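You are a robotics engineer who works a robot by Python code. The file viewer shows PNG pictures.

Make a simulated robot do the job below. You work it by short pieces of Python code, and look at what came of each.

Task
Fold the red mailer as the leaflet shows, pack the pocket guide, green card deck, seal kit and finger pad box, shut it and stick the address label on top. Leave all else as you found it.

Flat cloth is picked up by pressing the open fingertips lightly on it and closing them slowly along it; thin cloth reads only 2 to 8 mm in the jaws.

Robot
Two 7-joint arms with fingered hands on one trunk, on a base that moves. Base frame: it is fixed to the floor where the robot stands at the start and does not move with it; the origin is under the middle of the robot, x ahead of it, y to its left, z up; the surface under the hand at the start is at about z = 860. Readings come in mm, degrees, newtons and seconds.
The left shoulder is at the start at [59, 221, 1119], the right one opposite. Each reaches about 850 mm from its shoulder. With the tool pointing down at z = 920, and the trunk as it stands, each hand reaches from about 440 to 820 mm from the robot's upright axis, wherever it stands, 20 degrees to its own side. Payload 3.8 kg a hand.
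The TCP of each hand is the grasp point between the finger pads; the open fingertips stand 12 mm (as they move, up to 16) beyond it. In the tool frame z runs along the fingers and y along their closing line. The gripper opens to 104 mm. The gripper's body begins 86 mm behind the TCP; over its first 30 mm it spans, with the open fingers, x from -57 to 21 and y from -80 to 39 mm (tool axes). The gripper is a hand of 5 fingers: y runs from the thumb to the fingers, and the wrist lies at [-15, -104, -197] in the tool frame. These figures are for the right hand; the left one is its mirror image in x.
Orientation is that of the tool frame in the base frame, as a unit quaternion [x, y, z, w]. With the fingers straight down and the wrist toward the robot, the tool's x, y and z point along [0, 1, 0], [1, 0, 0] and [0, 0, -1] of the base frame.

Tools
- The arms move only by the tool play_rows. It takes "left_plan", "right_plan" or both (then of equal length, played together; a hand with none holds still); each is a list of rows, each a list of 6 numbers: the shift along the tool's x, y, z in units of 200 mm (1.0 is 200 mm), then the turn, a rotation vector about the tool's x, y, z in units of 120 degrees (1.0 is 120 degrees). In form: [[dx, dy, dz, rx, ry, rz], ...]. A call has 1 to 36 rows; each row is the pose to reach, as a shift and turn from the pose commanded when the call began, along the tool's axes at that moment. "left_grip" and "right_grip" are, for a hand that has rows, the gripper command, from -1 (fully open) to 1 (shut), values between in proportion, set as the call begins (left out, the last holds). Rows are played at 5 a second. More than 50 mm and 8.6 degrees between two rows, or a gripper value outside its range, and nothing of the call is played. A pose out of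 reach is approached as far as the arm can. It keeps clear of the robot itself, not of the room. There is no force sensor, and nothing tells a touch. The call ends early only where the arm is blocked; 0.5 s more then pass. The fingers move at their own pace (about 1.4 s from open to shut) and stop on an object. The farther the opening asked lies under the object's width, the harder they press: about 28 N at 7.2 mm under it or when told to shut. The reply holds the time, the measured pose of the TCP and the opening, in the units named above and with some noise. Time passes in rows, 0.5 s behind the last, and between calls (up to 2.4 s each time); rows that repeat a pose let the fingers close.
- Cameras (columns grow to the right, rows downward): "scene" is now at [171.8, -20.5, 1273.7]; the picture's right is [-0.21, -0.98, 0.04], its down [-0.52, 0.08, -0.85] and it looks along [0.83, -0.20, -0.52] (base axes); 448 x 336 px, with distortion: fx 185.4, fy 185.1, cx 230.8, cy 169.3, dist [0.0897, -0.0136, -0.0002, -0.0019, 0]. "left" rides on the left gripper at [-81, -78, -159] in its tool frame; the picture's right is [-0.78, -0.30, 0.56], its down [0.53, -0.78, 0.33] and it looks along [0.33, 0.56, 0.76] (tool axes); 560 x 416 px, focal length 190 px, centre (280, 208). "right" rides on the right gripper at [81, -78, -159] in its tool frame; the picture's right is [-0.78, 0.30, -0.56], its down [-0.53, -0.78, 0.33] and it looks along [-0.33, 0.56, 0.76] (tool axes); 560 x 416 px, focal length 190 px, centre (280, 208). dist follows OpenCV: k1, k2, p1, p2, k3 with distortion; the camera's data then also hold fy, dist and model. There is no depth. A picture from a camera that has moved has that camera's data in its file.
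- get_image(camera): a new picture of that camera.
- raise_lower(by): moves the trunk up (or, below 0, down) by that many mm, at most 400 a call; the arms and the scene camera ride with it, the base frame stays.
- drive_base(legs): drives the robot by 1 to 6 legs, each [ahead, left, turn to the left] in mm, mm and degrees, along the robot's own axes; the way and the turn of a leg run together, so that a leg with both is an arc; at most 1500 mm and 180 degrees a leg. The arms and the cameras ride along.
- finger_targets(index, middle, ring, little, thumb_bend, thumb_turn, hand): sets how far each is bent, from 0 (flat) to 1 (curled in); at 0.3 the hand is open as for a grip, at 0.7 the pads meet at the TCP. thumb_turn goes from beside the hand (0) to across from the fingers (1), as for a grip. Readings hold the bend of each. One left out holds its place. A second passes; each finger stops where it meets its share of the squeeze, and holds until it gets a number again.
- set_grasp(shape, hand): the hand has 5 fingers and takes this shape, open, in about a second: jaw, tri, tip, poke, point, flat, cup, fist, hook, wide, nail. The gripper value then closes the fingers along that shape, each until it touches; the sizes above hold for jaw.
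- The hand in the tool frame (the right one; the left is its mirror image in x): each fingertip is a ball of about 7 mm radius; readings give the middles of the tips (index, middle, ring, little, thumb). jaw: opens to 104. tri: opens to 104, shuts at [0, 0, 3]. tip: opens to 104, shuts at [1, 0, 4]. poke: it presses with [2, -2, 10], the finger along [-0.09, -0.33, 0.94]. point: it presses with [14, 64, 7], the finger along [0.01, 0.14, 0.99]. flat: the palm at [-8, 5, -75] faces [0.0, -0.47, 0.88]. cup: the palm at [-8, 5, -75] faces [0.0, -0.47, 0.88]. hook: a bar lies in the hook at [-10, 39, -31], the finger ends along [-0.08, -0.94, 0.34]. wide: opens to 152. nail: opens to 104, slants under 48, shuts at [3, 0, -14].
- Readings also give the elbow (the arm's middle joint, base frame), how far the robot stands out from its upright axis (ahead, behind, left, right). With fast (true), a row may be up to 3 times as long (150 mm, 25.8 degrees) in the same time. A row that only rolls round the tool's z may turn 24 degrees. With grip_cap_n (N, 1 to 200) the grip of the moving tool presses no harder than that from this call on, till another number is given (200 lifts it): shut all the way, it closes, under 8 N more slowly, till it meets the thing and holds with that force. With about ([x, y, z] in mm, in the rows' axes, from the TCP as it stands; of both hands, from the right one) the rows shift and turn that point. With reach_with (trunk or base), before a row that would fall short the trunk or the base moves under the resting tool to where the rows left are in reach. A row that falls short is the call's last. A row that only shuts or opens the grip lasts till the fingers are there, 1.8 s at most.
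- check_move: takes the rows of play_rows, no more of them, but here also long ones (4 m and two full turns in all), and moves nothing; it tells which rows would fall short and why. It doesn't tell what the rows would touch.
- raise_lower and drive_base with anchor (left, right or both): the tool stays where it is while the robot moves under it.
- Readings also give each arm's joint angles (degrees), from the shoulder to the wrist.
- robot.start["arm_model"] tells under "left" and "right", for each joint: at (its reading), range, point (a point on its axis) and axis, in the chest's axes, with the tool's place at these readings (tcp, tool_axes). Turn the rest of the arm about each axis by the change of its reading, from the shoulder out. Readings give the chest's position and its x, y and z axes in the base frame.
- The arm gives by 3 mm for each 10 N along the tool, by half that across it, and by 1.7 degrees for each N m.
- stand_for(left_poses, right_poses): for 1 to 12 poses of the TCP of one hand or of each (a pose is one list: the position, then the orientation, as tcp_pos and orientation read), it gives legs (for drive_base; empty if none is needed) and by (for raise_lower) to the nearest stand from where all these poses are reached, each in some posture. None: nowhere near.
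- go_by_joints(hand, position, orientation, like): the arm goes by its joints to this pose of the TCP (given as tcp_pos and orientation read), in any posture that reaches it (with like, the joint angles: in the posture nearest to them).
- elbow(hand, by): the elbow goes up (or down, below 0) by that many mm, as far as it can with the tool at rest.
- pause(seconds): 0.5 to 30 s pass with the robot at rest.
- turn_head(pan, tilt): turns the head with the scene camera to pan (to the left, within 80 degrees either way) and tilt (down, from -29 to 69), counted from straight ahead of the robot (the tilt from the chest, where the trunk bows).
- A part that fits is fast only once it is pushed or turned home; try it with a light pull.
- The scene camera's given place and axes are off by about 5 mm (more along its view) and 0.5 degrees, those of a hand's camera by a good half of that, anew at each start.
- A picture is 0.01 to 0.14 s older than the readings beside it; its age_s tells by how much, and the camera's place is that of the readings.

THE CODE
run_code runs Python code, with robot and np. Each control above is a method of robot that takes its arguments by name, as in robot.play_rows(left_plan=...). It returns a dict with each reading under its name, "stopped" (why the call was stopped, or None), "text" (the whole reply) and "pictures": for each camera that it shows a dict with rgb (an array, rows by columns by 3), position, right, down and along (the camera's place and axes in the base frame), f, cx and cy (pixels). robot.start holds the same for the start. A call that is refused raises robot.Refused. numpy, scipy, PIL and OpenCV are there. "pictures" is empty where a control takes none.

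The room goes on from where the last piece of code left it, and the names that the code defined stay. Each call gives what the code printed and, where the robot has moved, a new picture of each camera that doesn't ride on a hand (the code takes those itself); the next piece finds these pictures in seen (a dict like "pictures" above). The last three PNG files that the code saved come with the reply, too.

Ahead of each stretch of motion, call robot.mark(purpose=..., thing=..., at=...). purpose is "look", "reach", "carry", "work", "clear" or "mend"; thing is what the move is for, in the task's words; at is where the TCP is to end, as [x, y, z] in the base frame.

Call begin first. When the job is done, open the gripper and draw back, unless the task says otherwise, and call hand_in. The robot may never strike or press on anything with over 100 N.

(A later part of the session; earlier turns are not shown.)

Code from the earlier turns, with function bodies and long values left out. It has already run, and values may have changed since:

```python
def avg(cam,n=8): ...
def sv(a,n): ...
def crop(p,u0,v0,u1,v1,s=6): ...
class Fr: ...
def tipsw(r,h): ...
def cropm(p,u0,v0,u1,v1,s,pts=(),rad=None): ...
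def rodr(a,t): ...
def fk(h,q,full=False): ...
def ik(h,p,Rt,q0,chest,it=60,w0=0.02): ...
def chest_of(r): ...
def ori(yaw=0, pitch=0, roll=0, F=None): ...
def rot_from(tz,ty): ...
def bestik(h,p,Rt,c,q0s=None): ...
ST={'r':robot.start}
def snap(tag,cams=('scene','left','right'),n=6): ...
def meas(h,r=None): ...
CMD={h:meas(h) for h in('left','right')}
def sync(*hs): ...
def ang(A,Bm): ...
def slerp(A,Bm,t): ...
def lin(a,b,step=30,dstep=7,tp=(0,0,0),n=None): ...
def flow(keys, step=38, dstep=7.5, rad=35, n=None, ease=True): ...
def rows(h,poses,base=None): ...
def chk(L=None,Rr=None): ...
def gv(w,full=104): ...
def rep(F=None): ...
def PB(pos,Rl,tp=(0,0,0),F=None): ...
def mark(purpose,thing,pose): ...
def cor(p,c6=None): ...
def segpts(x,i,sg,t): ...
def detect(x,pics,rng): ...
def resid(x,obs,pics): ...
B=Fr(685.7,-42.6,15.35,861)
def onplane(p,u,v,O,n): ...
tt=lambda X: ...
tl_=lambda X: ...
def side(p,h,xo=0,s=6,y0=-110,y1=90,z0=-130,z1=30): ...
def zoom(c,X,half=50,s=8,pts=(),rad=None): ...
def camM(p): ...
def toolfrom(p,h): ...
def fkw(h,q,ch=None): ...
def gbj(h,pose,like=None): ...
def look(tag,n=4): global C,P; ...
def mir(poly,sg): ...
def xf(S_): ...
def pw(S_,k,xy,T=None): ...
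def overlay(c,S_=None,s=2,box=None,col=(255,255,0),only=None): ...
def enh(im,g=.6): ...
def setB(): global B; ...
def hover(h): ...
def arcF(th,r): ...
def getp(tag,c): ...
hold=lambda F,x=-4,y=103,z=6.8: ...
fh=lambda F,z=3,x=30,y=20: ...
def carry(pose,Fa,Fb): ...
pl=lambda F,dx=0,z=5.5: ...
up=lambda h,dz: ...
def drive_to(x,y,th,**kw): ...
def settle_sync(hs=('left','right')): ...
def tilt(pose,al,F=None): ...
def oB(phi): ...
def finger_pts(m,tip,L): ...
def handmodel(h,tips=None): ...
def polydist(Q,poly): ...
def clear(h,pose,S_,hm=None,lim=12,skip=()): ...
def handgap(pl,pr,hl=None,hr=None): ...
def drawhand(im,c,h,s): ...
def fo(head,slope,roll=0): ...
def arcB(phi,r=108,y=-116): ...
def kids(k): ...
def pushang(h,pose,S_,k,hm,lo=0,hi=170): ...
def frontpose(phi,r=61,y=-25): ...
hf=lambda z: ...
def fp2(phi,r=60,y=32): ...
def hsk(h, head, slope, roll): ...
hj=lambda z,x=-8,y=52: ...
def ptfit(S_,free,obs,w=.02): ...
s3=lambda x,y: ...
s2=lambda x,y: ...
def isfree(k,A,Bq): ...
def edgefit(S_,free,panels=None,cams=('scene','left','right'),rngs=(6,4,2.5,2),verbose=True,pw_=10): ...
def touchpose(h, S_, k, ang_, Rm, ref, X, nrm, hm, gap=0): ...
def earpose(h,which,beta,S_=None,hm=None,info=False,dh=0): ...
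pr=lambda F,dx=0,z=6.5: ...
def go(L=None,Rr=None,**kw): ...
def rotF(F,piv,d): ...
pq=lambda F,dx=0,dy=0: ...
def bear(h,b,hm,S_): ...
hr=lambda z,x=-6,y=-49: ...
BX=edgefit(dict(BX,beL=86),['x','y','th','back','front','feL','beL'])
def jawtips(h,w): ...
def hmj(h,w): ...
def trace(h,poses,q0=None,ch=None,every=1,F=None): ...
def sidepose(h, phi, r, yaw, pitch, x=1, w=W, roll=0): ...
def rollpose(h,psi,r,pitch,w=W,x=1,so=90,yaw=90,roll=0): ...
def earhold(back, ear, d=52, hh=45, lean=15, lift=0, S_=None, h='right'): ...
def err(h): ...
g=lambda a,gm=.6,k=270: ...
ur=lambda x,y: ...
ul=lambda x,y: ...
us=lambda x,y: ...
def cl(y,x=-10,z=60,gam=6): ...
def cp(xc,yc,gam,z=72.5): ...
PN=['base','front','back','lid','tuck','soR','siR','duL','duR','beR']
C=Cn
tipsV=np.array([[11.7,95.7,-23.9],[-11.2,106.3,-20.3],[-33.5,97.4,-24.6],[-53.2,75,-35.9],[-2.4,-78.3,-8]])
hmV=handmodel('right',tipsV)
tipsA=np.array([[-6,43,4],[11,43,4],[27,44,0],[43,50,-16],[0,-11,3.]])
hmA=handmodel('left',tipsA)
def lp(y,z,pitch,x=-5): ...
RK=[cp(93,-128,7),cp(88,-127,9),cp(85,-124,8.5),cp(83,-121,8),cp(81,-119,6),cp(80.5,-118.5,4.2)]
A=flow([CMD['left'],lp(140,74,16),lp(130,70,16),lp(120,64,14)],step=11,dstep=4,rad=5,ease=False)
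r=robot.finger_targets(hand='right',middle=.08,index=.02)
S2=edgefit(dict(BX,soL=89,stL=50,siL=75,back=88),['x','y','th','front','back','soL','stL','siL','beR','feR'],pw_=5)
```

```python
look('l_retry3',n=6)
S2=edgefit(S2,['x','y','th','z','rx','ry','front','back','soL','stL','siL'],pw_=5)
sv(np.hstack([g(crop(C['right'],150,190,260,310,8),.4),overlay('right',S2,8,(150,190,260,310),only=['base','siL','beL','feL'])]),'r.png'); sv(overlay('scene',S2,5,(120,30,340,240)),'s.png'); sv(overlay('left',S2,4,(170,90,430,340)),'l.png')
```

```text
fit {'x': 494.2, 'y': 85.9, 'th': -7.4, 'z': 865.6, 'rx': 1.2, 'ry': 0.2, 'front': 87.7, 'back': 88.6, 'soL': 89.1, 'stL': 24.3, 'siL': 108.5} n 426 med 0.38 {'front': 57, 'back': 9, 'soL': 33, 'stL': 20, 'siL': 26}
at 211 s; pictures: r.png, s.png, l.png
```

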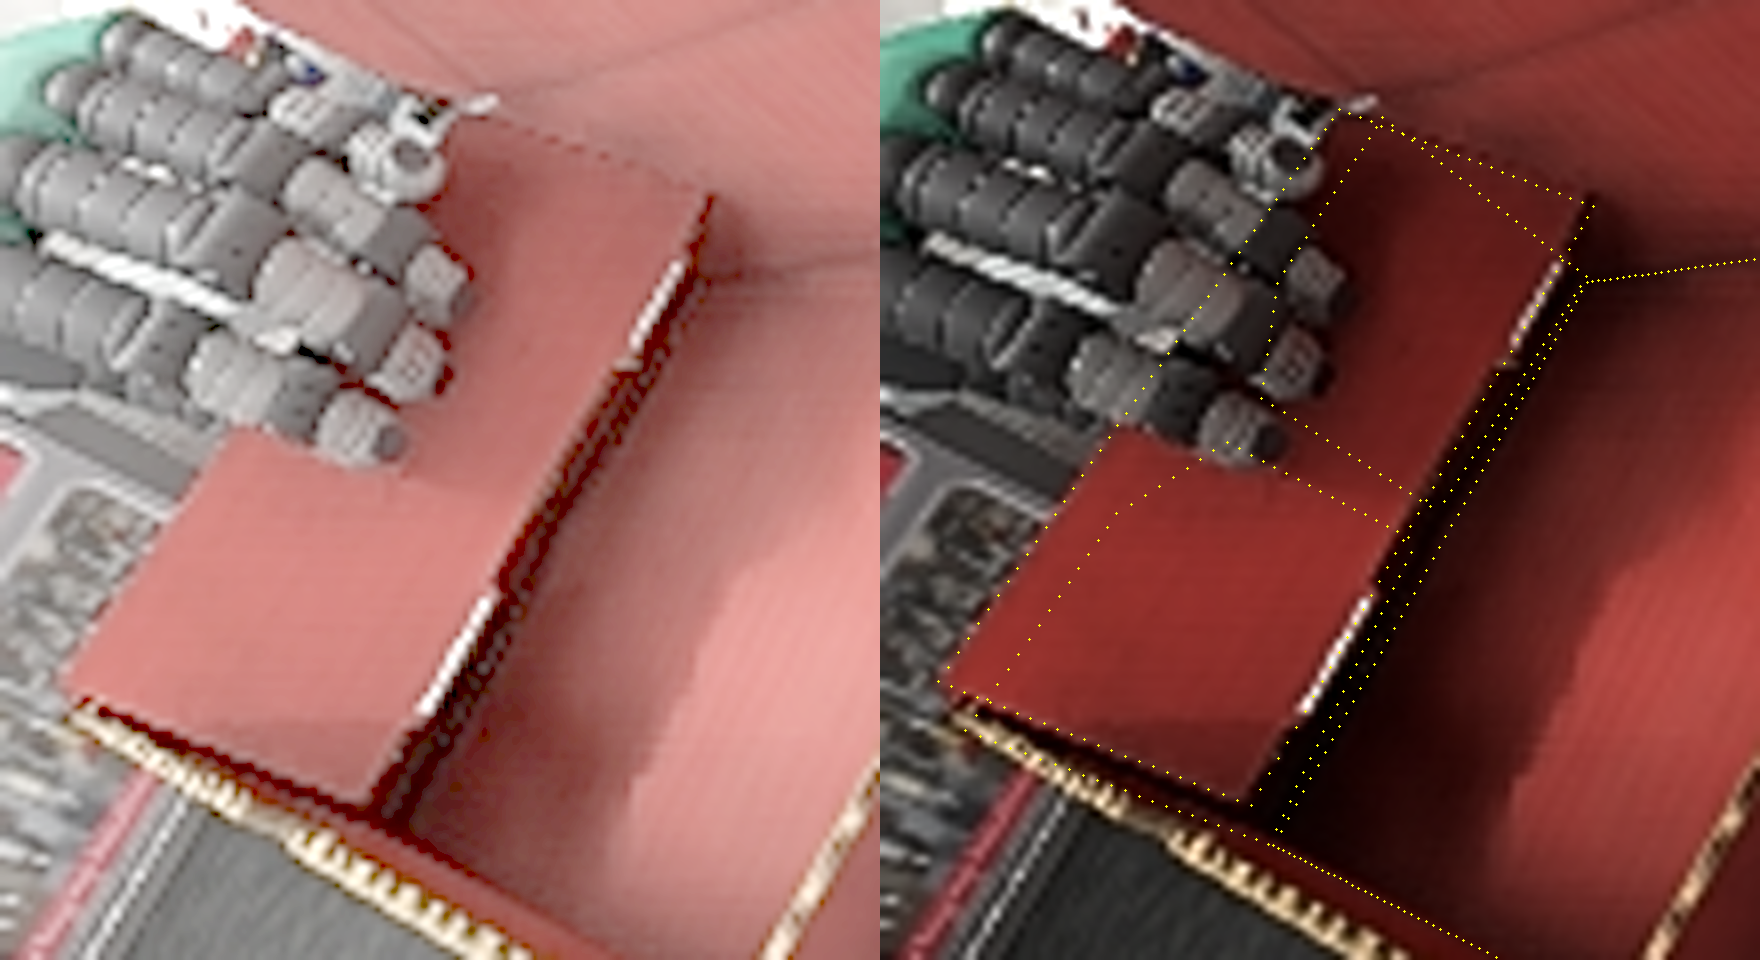

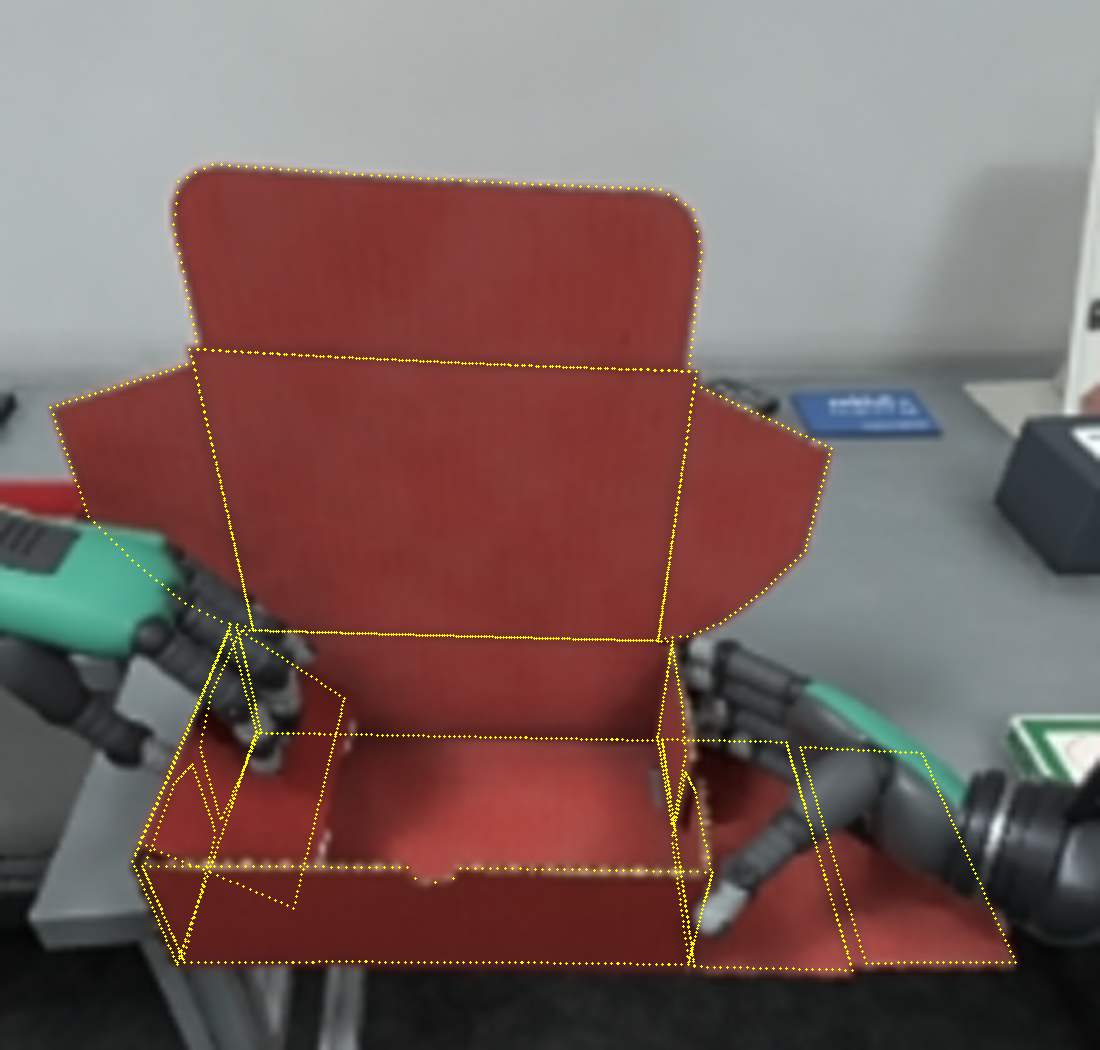

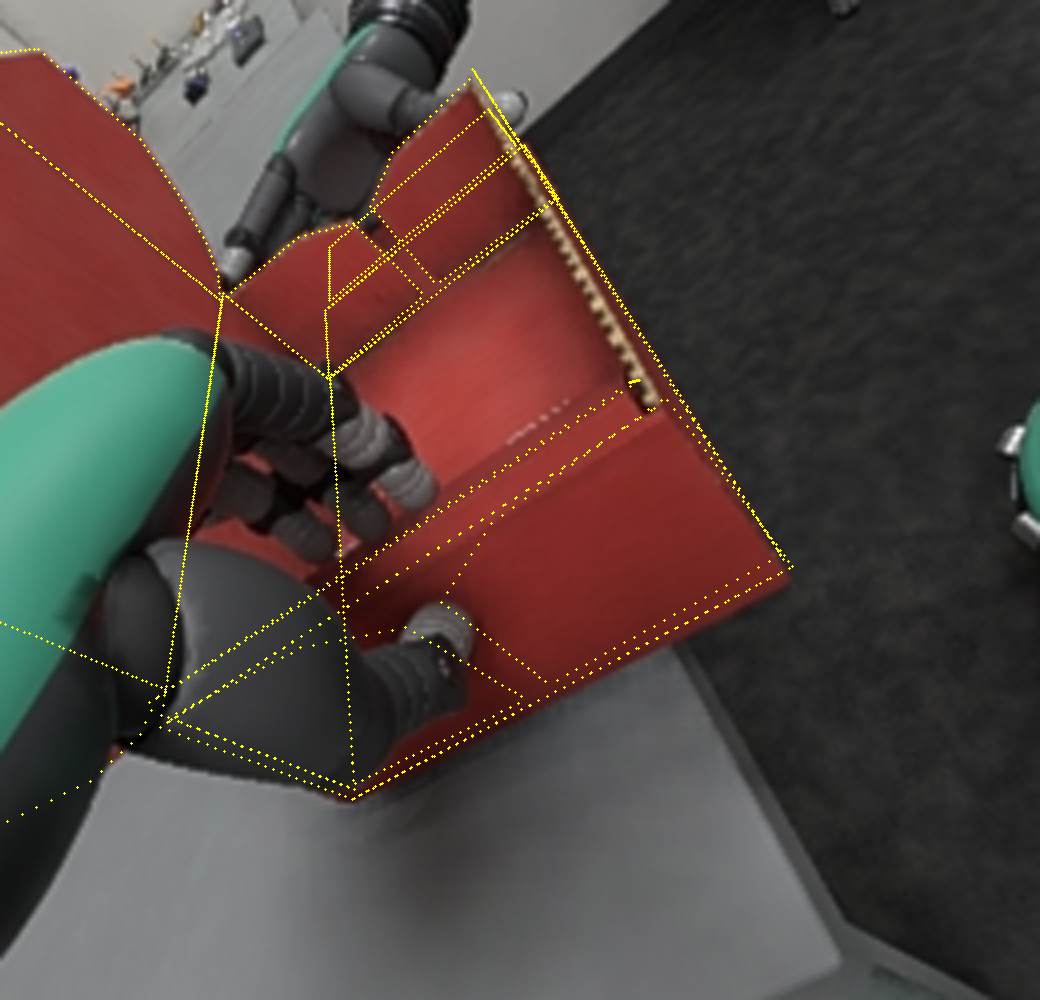

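```python
BX.update(x=494.4,y=85.3,th=-7.5,front=88,back=88.5); setB()
print(B.l(CMD['left'][0]))
mark('work','left inner panel of the mailer',lp(121,24,5))
r=go(flow([CMD['left'],lp(121.5,48,10),lp(121,35,6)],step=10,dstep=4,rad=5,ease=False),quiet=True); print(err('left'))
if err('left')[2]<7:
    r=robot.finger_targets(hand='left',index=.8,middle=.8,ring=.8); ST['r']=r; rep()
    look('l_pinch4'); sv(g(crop(C['right'],150,190,260,310,8),.5),'r.png'); sv(g(crop(C['left'],230,160,370,310,7)),'l.png')
```

```text
[ -5.6 122.   64. ]
[-0.1 -0.2  2.4]
left tcp [ -5.1 120.8  37.4] err [-0.1 -0.2  2.4] ang 0.5 w 8.1 q [ 62  46 -44  94 100 -83 -56] el [-277.  384.  141.]
    tips [[-10.6, 115.5, 39.7], [6.0, 116.4, 43.1], [21.5, 117.0, 45.6], [37.6, 65.7, 62.4], [-6.2, 138.0, 31.7]] bend [0.72, 0.73, 0.73, 0.3, 0.65, 1.0]
right tcp [  -7.3 -103.8   59.1] err [-1.7  0.4  2.6] ang 0.1 w 157.3 q [ 15  55 -22 117 110 -23  24] el [-368. -489.   85.]
    tips [[89.3, -114.3, 75.4], [88.0, -107.1, 50.0], [92.9, -124.6, 32.9], [71.7, -143.1, 14.7], [-82.1, -117.3, 57.7]] bend [0.0, 0.08, 0.0, 0.01, 0.06, 0.98]
t 213.5 stopped None chest [16.7, 104.7, 1124.4]
at 214 s; pictures: scene, r.png, l.png
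```

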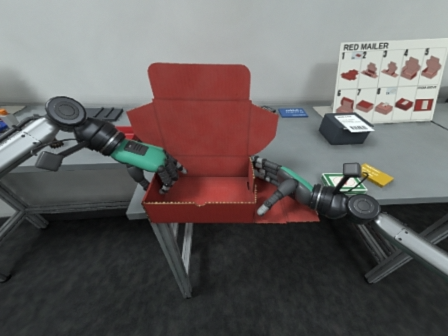

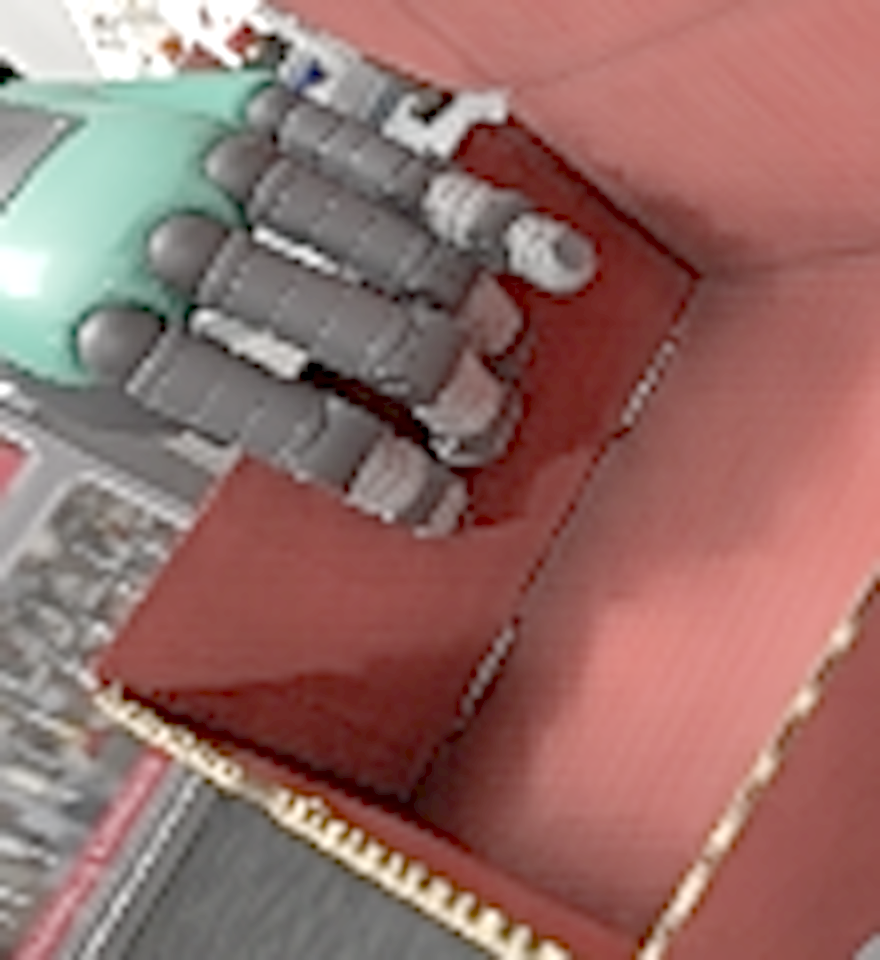

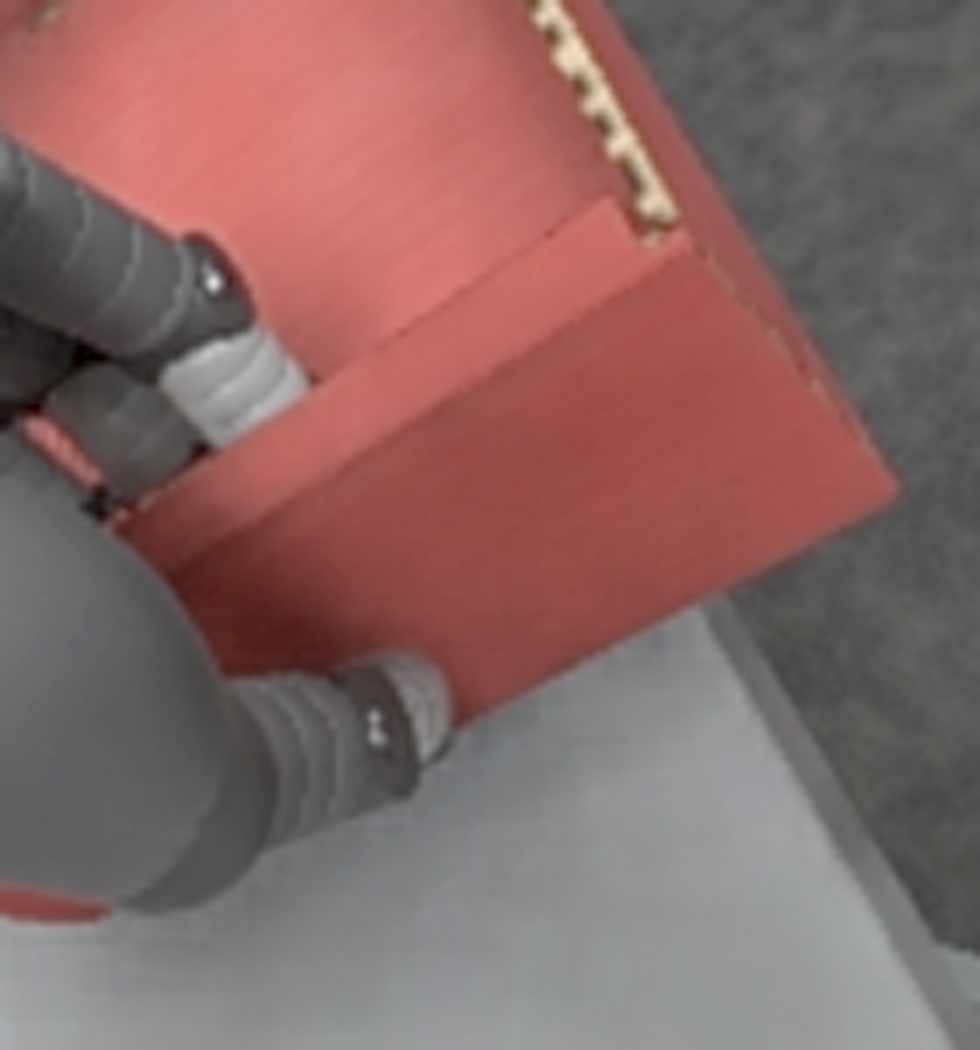

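```python
r=go(lin(CMD['left'],lp(117,19,5),n=4))
look('l_pinch5'); 
S2=edgefit(dict(BX,y=88,soL=90,stL=85,siL=95,feL=90,beL=90),['x','y','th','z','rx','ry','front','back','soL'],panels=PN+['soL'])
sv(g(crop(C['right'],150,190,260,310,8),.5),'r.png'); sv(g(crop(C['left'],230,160,370,310,7)),'l.png')
```

```text
left tcp [ -4.1 118.4  26.7] err [0.9 1.4 7.7] ang 0.7 w 7.5 q [ 61  45 -45  94  99 -82 -56] el [-276.  383.  137.]
    tips [[-10.5, 115.9, 30.1], [5.8, 115.8, 34.0], [23.5, 116.1, 37.9], [38.5, 63.1, 51.6], [-3.8, 136.0, 21.4]] bend [0.74, 0.74, 0.74, 0.3, 0.66, 1.0]
right tcp [  -7.7 -105.    59.4] err [-2.  -0.7  2.9] ang 0.1 w 156.0 q [ 15  55 -22 117 110 -23  24] el [-368. -489.   85.]
    tips [[88.3, -115.8, 75.5], [89.1, -110.0, 50.9], [92.6, -125.9, 33.1], [71.2, -144.3, 15.0], [-81.7, -116.6, 58.5]] bend [0.0, 0.07, 0.0, 0.01, 0.09, 0.96]
t 214.9 stopped None chest [16.5, 104.8, 1125.3]
fit {'x': 496.3, 'y': 96.0, 'th': -8.1, 'z': 864.2, 'rx': 0.1, 'ry': 1.6, 'front': 87.6, 'back': 86.6, 'soL': 90.4} n 353 med 0.23 {'front': 56, 'back': 10, 'soL': 35}
at 215 s; pictures: scene, r.png, l.png
```

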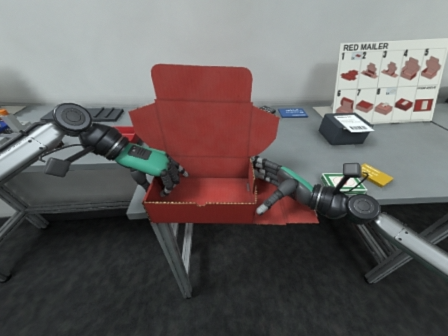

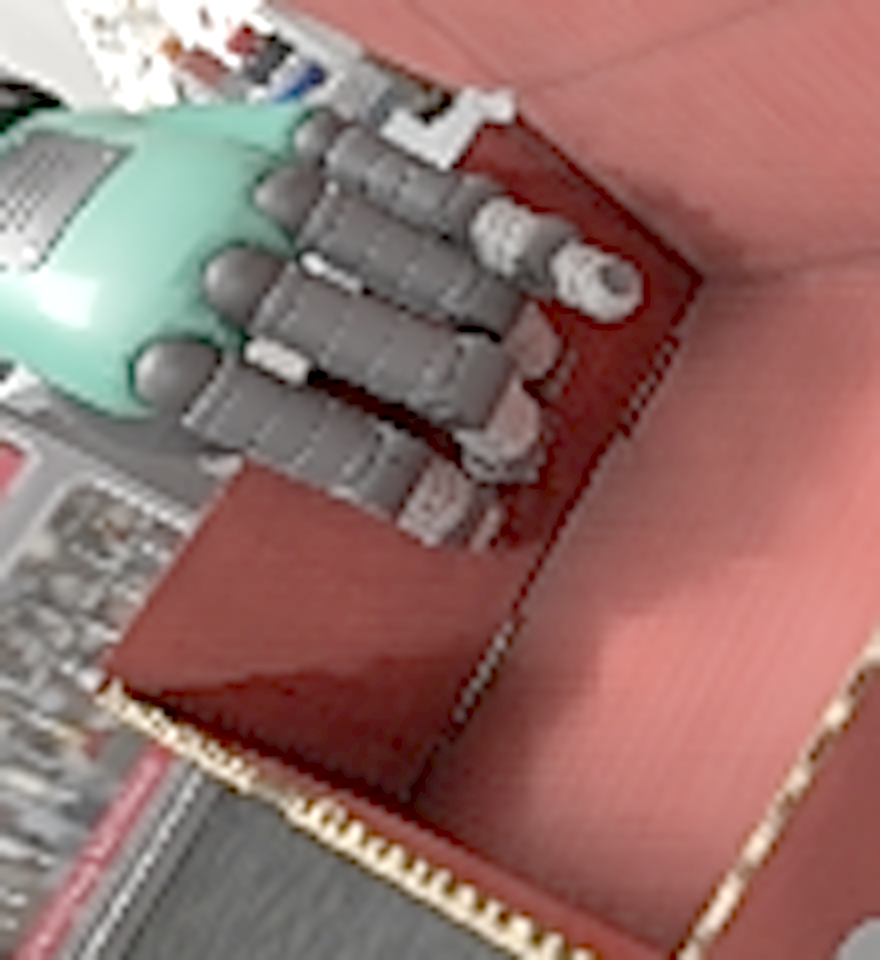

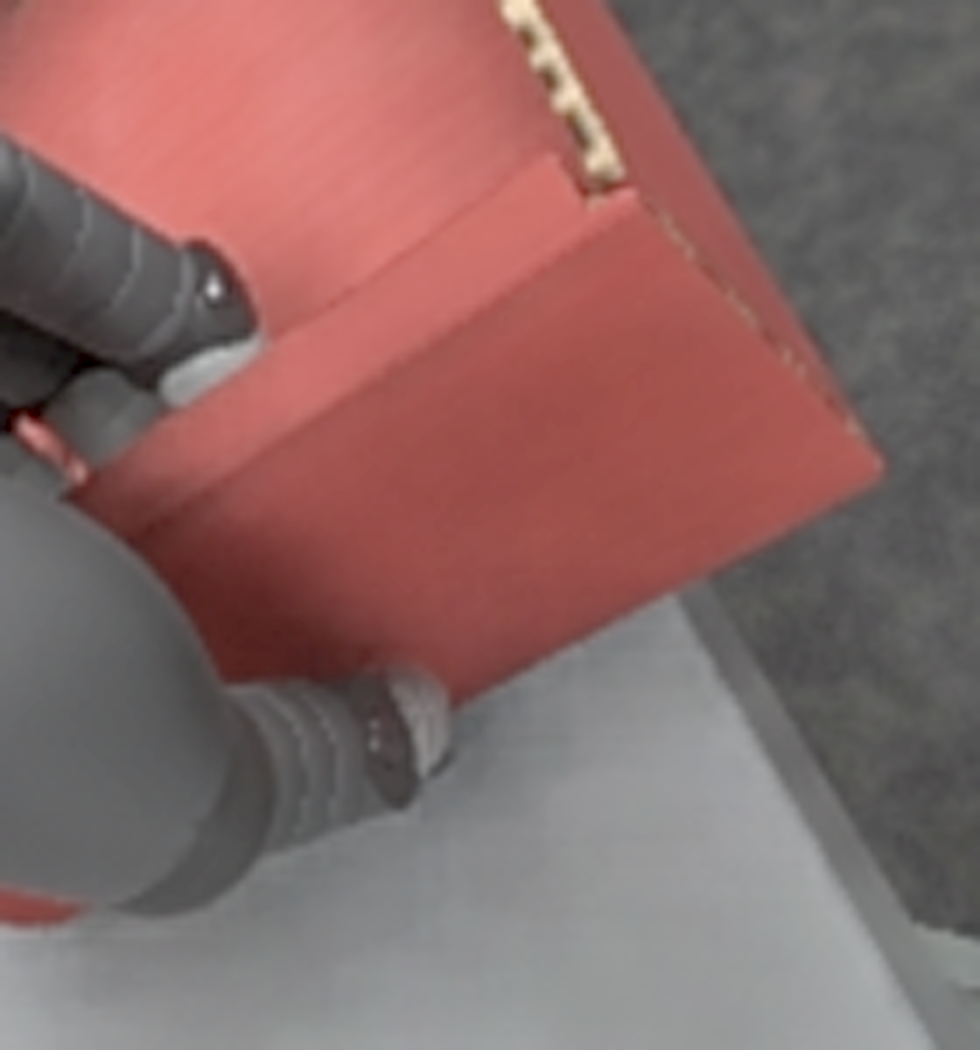

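```python
r=go(lin(CMD['left'],lp(118,13,4),n=3),quiet=True); print(err('left'))
look('l_pinch6'); a=g(crop(C['right'],150,190,260,310,8),.5)
r=robot.finger_targets(hand='left',index=.62,middle=.62,ring=.62); ST['r']=r; rep()
look('l_test'); sv(np.hstack([a,g(crop(C['right'],150,190,260,310,8),.5)]),'r.png'); sv(g(crop(C['left'],230,160,370,310,7)),'l.png')
```

```text
[-0.1 -0.4  9.4]
left tcp [ -5.4 117.9  15.1] err [-0.4 -0.1  2.1] ang 0.4 w 29.6 q [ 61  45 -46  95  98 -82 -56] el [-279.  380.  133.]
    tips [[-8.4, 102.2, 14.7], [6.2, 98.6, 17.8], [18.8, 101.0, 21.5], [37.4, 62.3, 38.7], [0.3, 144.3, 8.6]] bend [0.66, 0.64, 0.66, 0.3, 0.63, 1.0]
right tcp [  -7.9 -105.4   59.1] err [-2.3 -1.2  2.6] ang 0.1 w 159.0 q [ 15  56 -22 117 110 -23  24] el [-367. -495.   83.]
    tips [[90.9, -119.6, 75.5], [83.7, -105.3, 50.1], [92.3, -126.3, 32.8], [73.8, -148.1, 14.6], [-83.2, -117.7, 59.6]] bend [0.0, 0.11, 0.0, 0.0, 0.07, 0.97]
t 217.4 stopped None chest [18.0, 103.4, 1124.0]
at 219 s; pictures: scene, r.png, l.png
```

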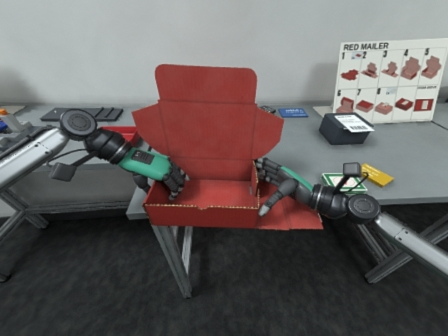

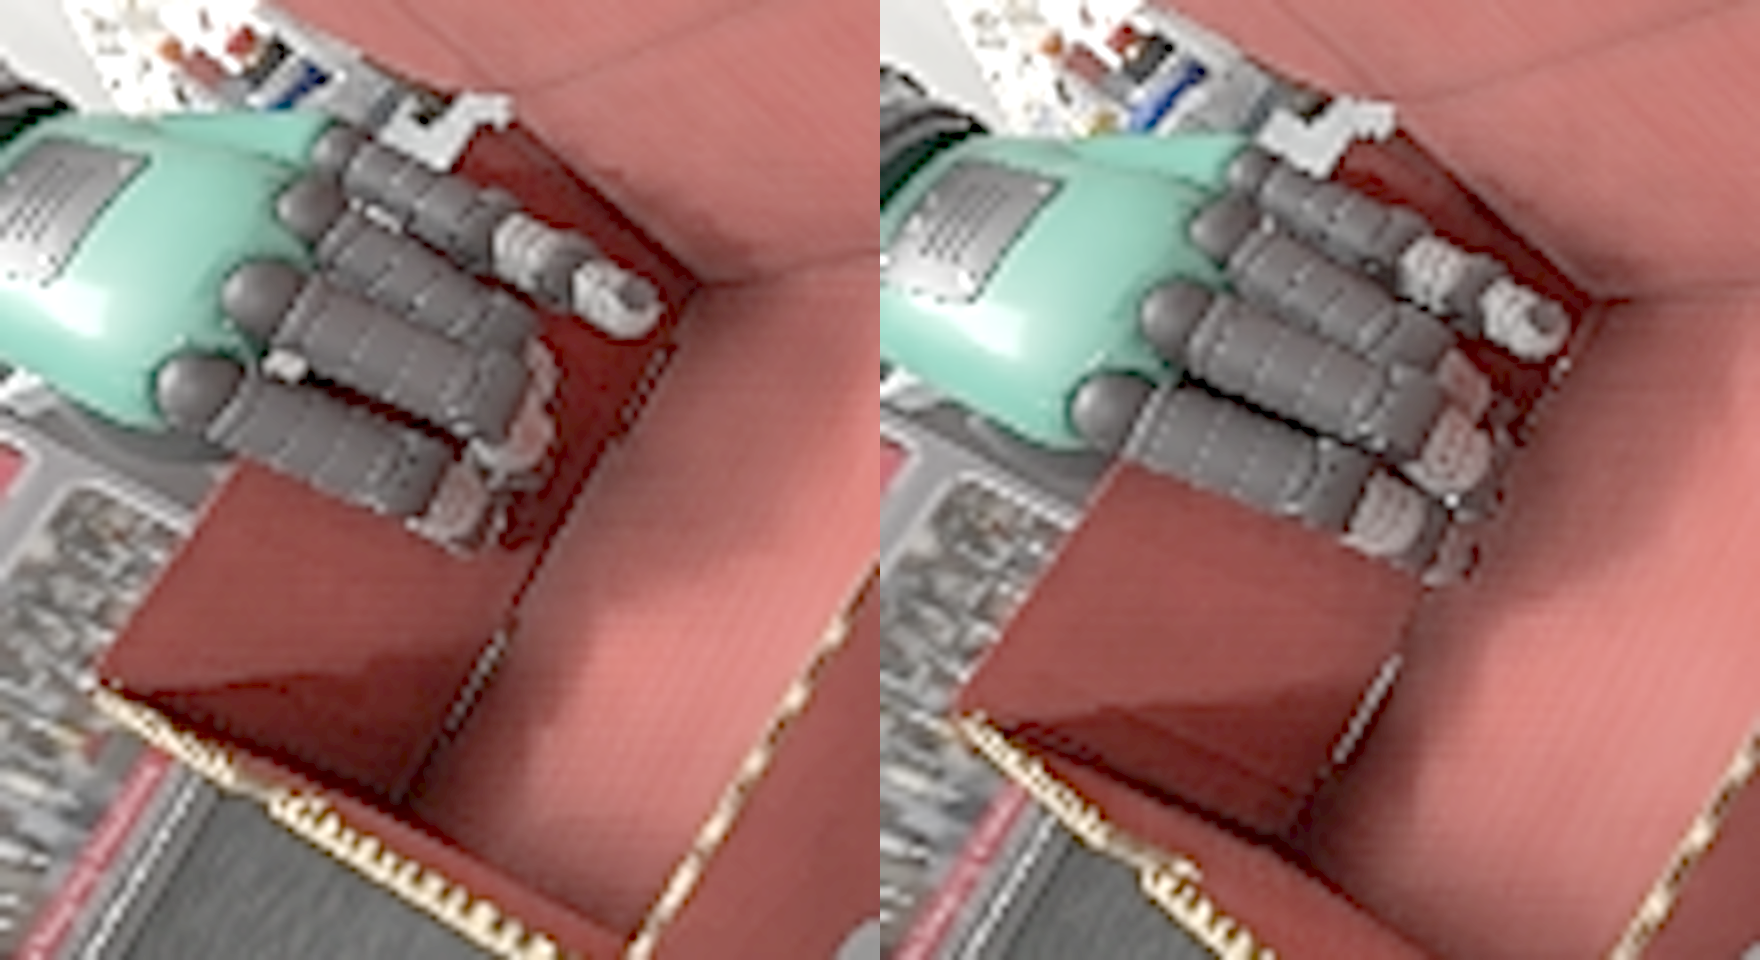

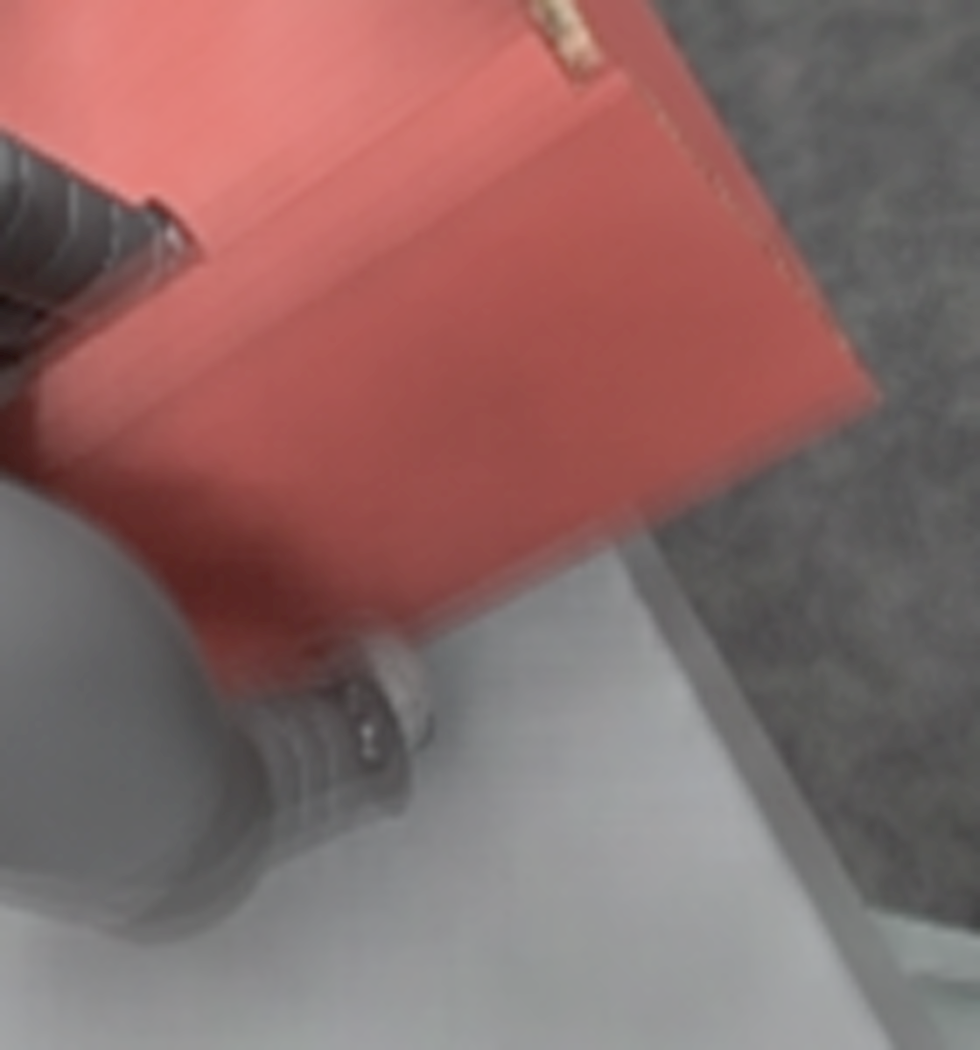

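```python
look('l_test2',n=6)
S2=edgefit(dict(S2,x=490,y=90,th=-10.5,z=863,ry=0),['x','y','th','z','rx','ry','front','back','soL'],panels=PN+['soL'])
sv(np.hstack([g(crop(C['right'],150,190,260,310,8),.5),overlay('right',S2,8,(150,190,260,310),only=['base','siL'])]),'r.png'); sv(overlay('left',S2,4,(170,90,430,340)),'l.png'); sv(overlay('scene',S2,5,(120,30,340,240)),'s.png')
Bq=Fr(S2['x'],S2['y'],S2['th']); print(Bq.l(tipsw(ST['r'],'left')).round(1)); print(Bq.l(tipsw(ST['r'],'right')).round(1))
```

```text
fit {'x': 487.3, 'y': 89.9, 'th': -9.3, 'z': 863.7, 'rx': 0.1, 'ry': 1.1, 'front': 88.7, 'back': 85.4, 'soL': 87.9} n 368 med 0.31 {'front': 81, 'back': 11, 'soL': 24}
[[ -3.7  98.6  14.7]
 [ 11.   95.4  17.8]
 [ 23.4  98.2  21.5]
 [ 43.2  60.1  38.7]
 [  3.6 140.9   8.6]]
[[ 102.4 -120.1   75.5]
 [  94.7 -106.    50.1]
 [ 104.  -126.8   32.8]
 [  86.2 -149.    14.6]
 [ -71.7 -123.6   59.6]]
at 219 s; pictures: r.png, l.png, s.png
```

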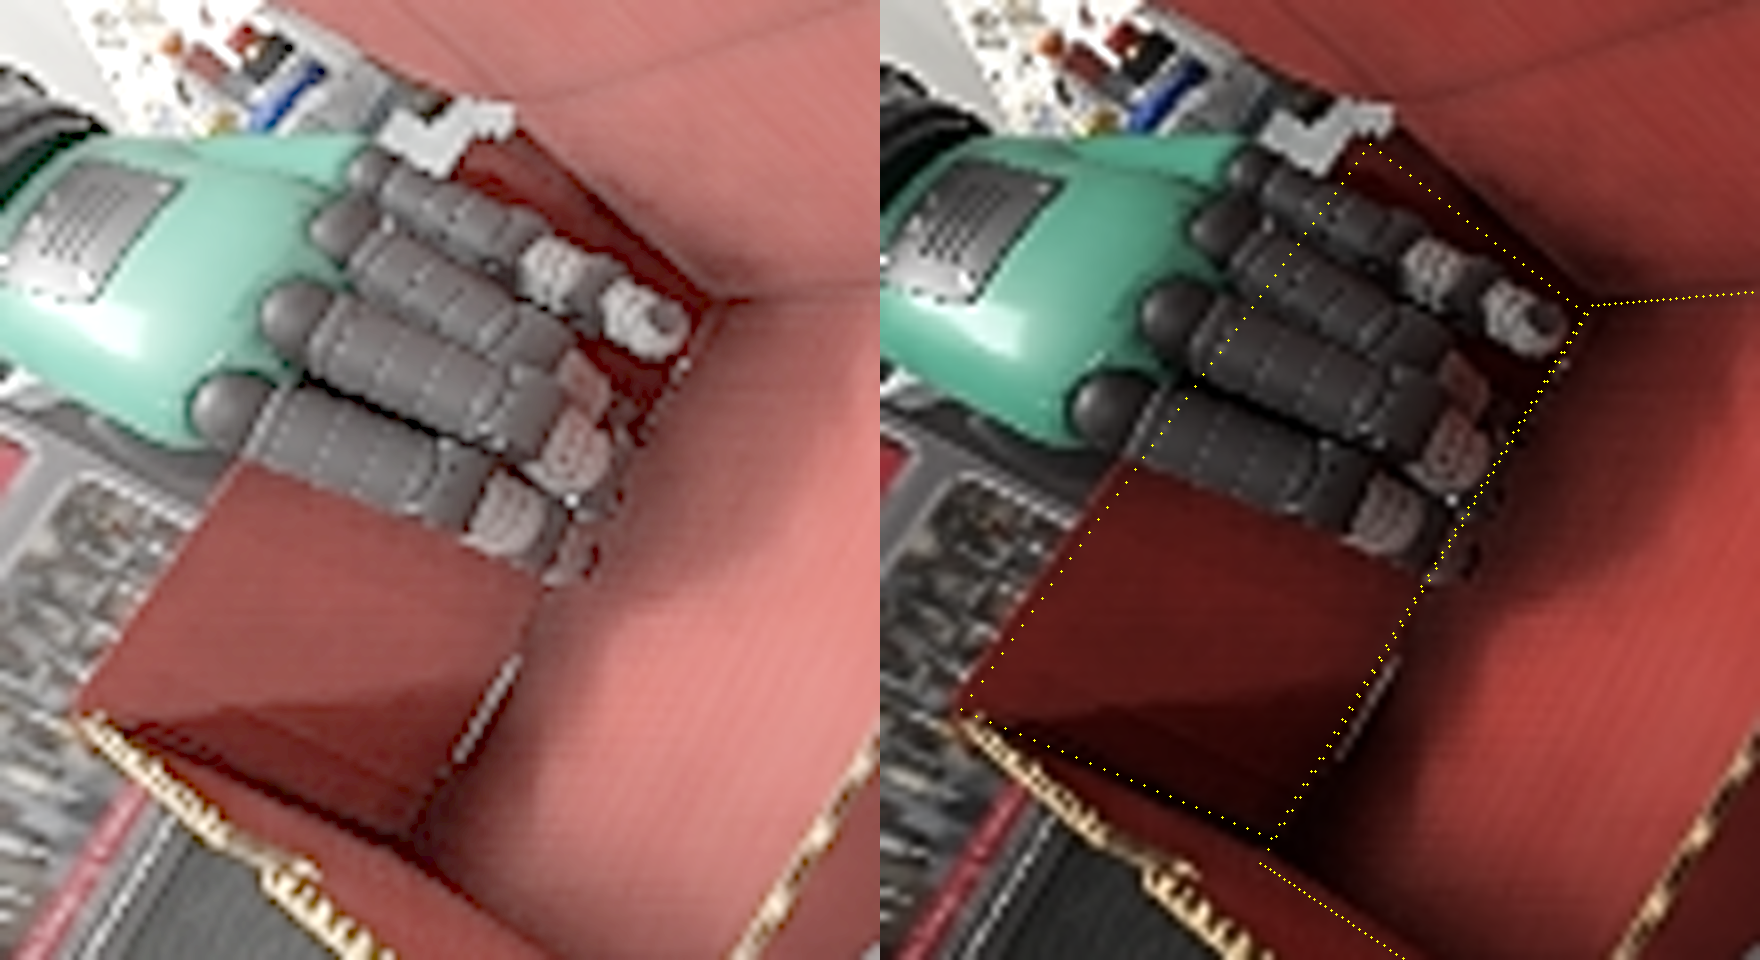

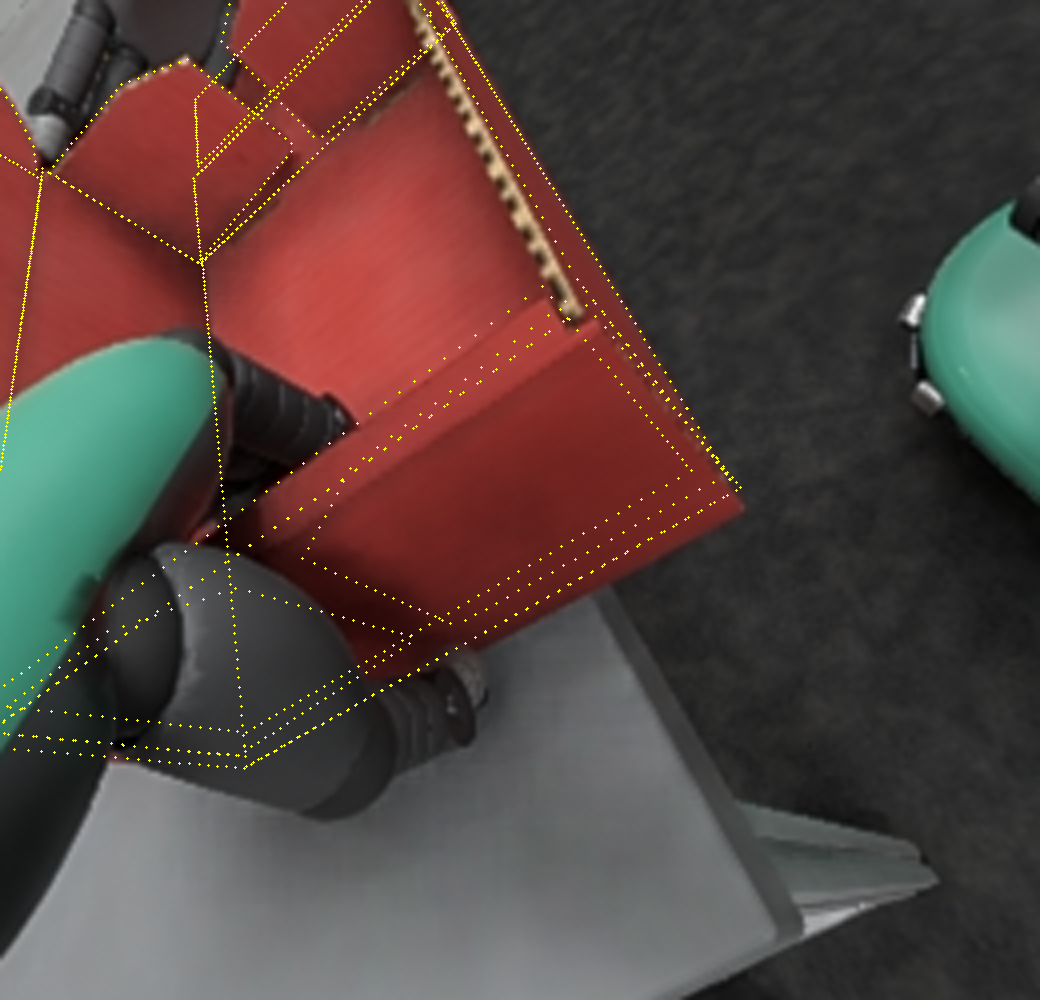

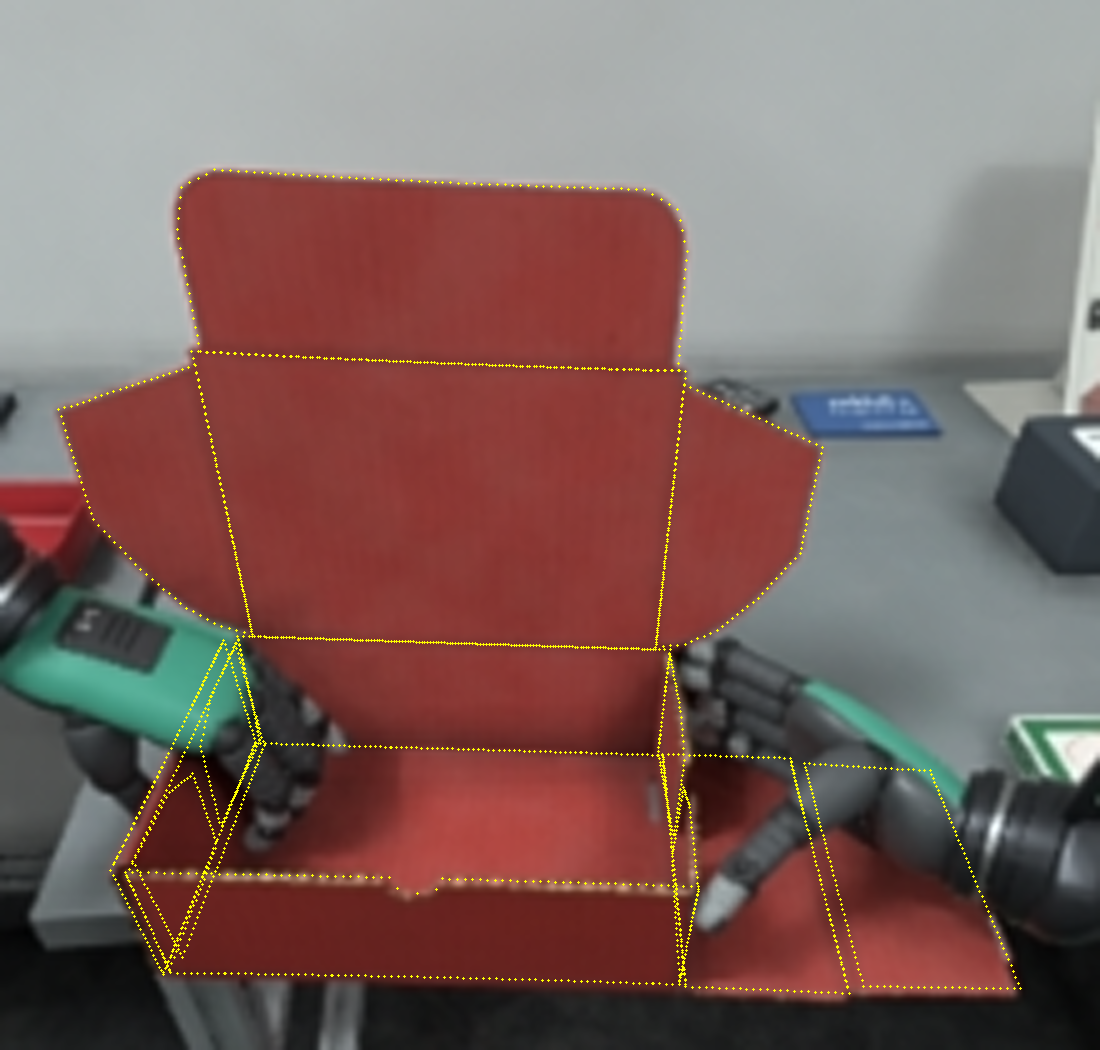

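```python
r=robot.finger_targets(hand='left',index=.48,middle=.48,ring=.48); ST['r']=r; rep()
look('l_test3',n=3); look('l_test3',n=4)
S2=edgefit(S2,['x','y','th','z','rx','ry','front','back','soL'],panels=PN+['soL'])
sv(np.hstack([g(crop(C['right'],150,190,260,310,8),.5),overlay('right',S2,8,(150,190,260,310),only=['base','siL'])]),'r.png'); sv(overlay('left',S2,4,(170,90,430,340)),'l.png'); sv(g(crop(C['scene'],130,150,230,230,10)),'s.png')
Bq=Fr(S2['x'],S2['y'],S2['th']); print(Bq.l(tipsw(ST['r'],'left')).round(1))
```

```text
left tcp [ -5.6 119.5  13.3] err [-0.6  1.5  0.3] ang 0.4 w 27.2 q [ 60  45 -46  94  98 -82 -56] el [-278.  380.  133.]
    tips [[-10.8, 84.4, 12.2], [4.0, 84.4, 11.8], [15.5, 79.9, 22.4], [37.3, 63.9, 36.7], [-9.7, 127.2, 10.9]] bend [0.49, 0.48, 0.47, 0.3, 0.68, 1.0]
right tcp [  -7.9 -105.8   59.3] err [-2.2 -1.6  2.8] ang 0.4 w 158.2 q [ 15  55 -22 117 110 -24  24] el [-367. -495.   87.]
    tips [[87.1, -116.0, 73.7], [88.0, -108.6, 50.5], [92.4, -126.0, 32.6], [71.8, -146.3, 14.1], [-84.1, -122.2, 53.5]] bend [0.02, 0.08, 0.0, 0.0, 0.05, 1.0]
t 219.9 stopped None chest [17.0, 104.2, 1124.3]
fit {'x': 484.8, 'y': 86.4, 'th': -9.7, 'z': 864.6, 'rx': 0.3, 'ry': -0.5, 'front': 89.3, 'back': 84.0, 'soL': 89.6} n 335 med 0.37 {'front': 66, 'back': 8, 'soL': 23}
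[[ -4.4  84.5  12.2]
 [ 10.4  85.   11.8]
 [ 22.   80.9  22.4]
 [ 44.5  65.8  36.7]
 [ -5.  127.3  10.9]]
at 220 s; pictures: scene, r.png, l.png, s.png
```

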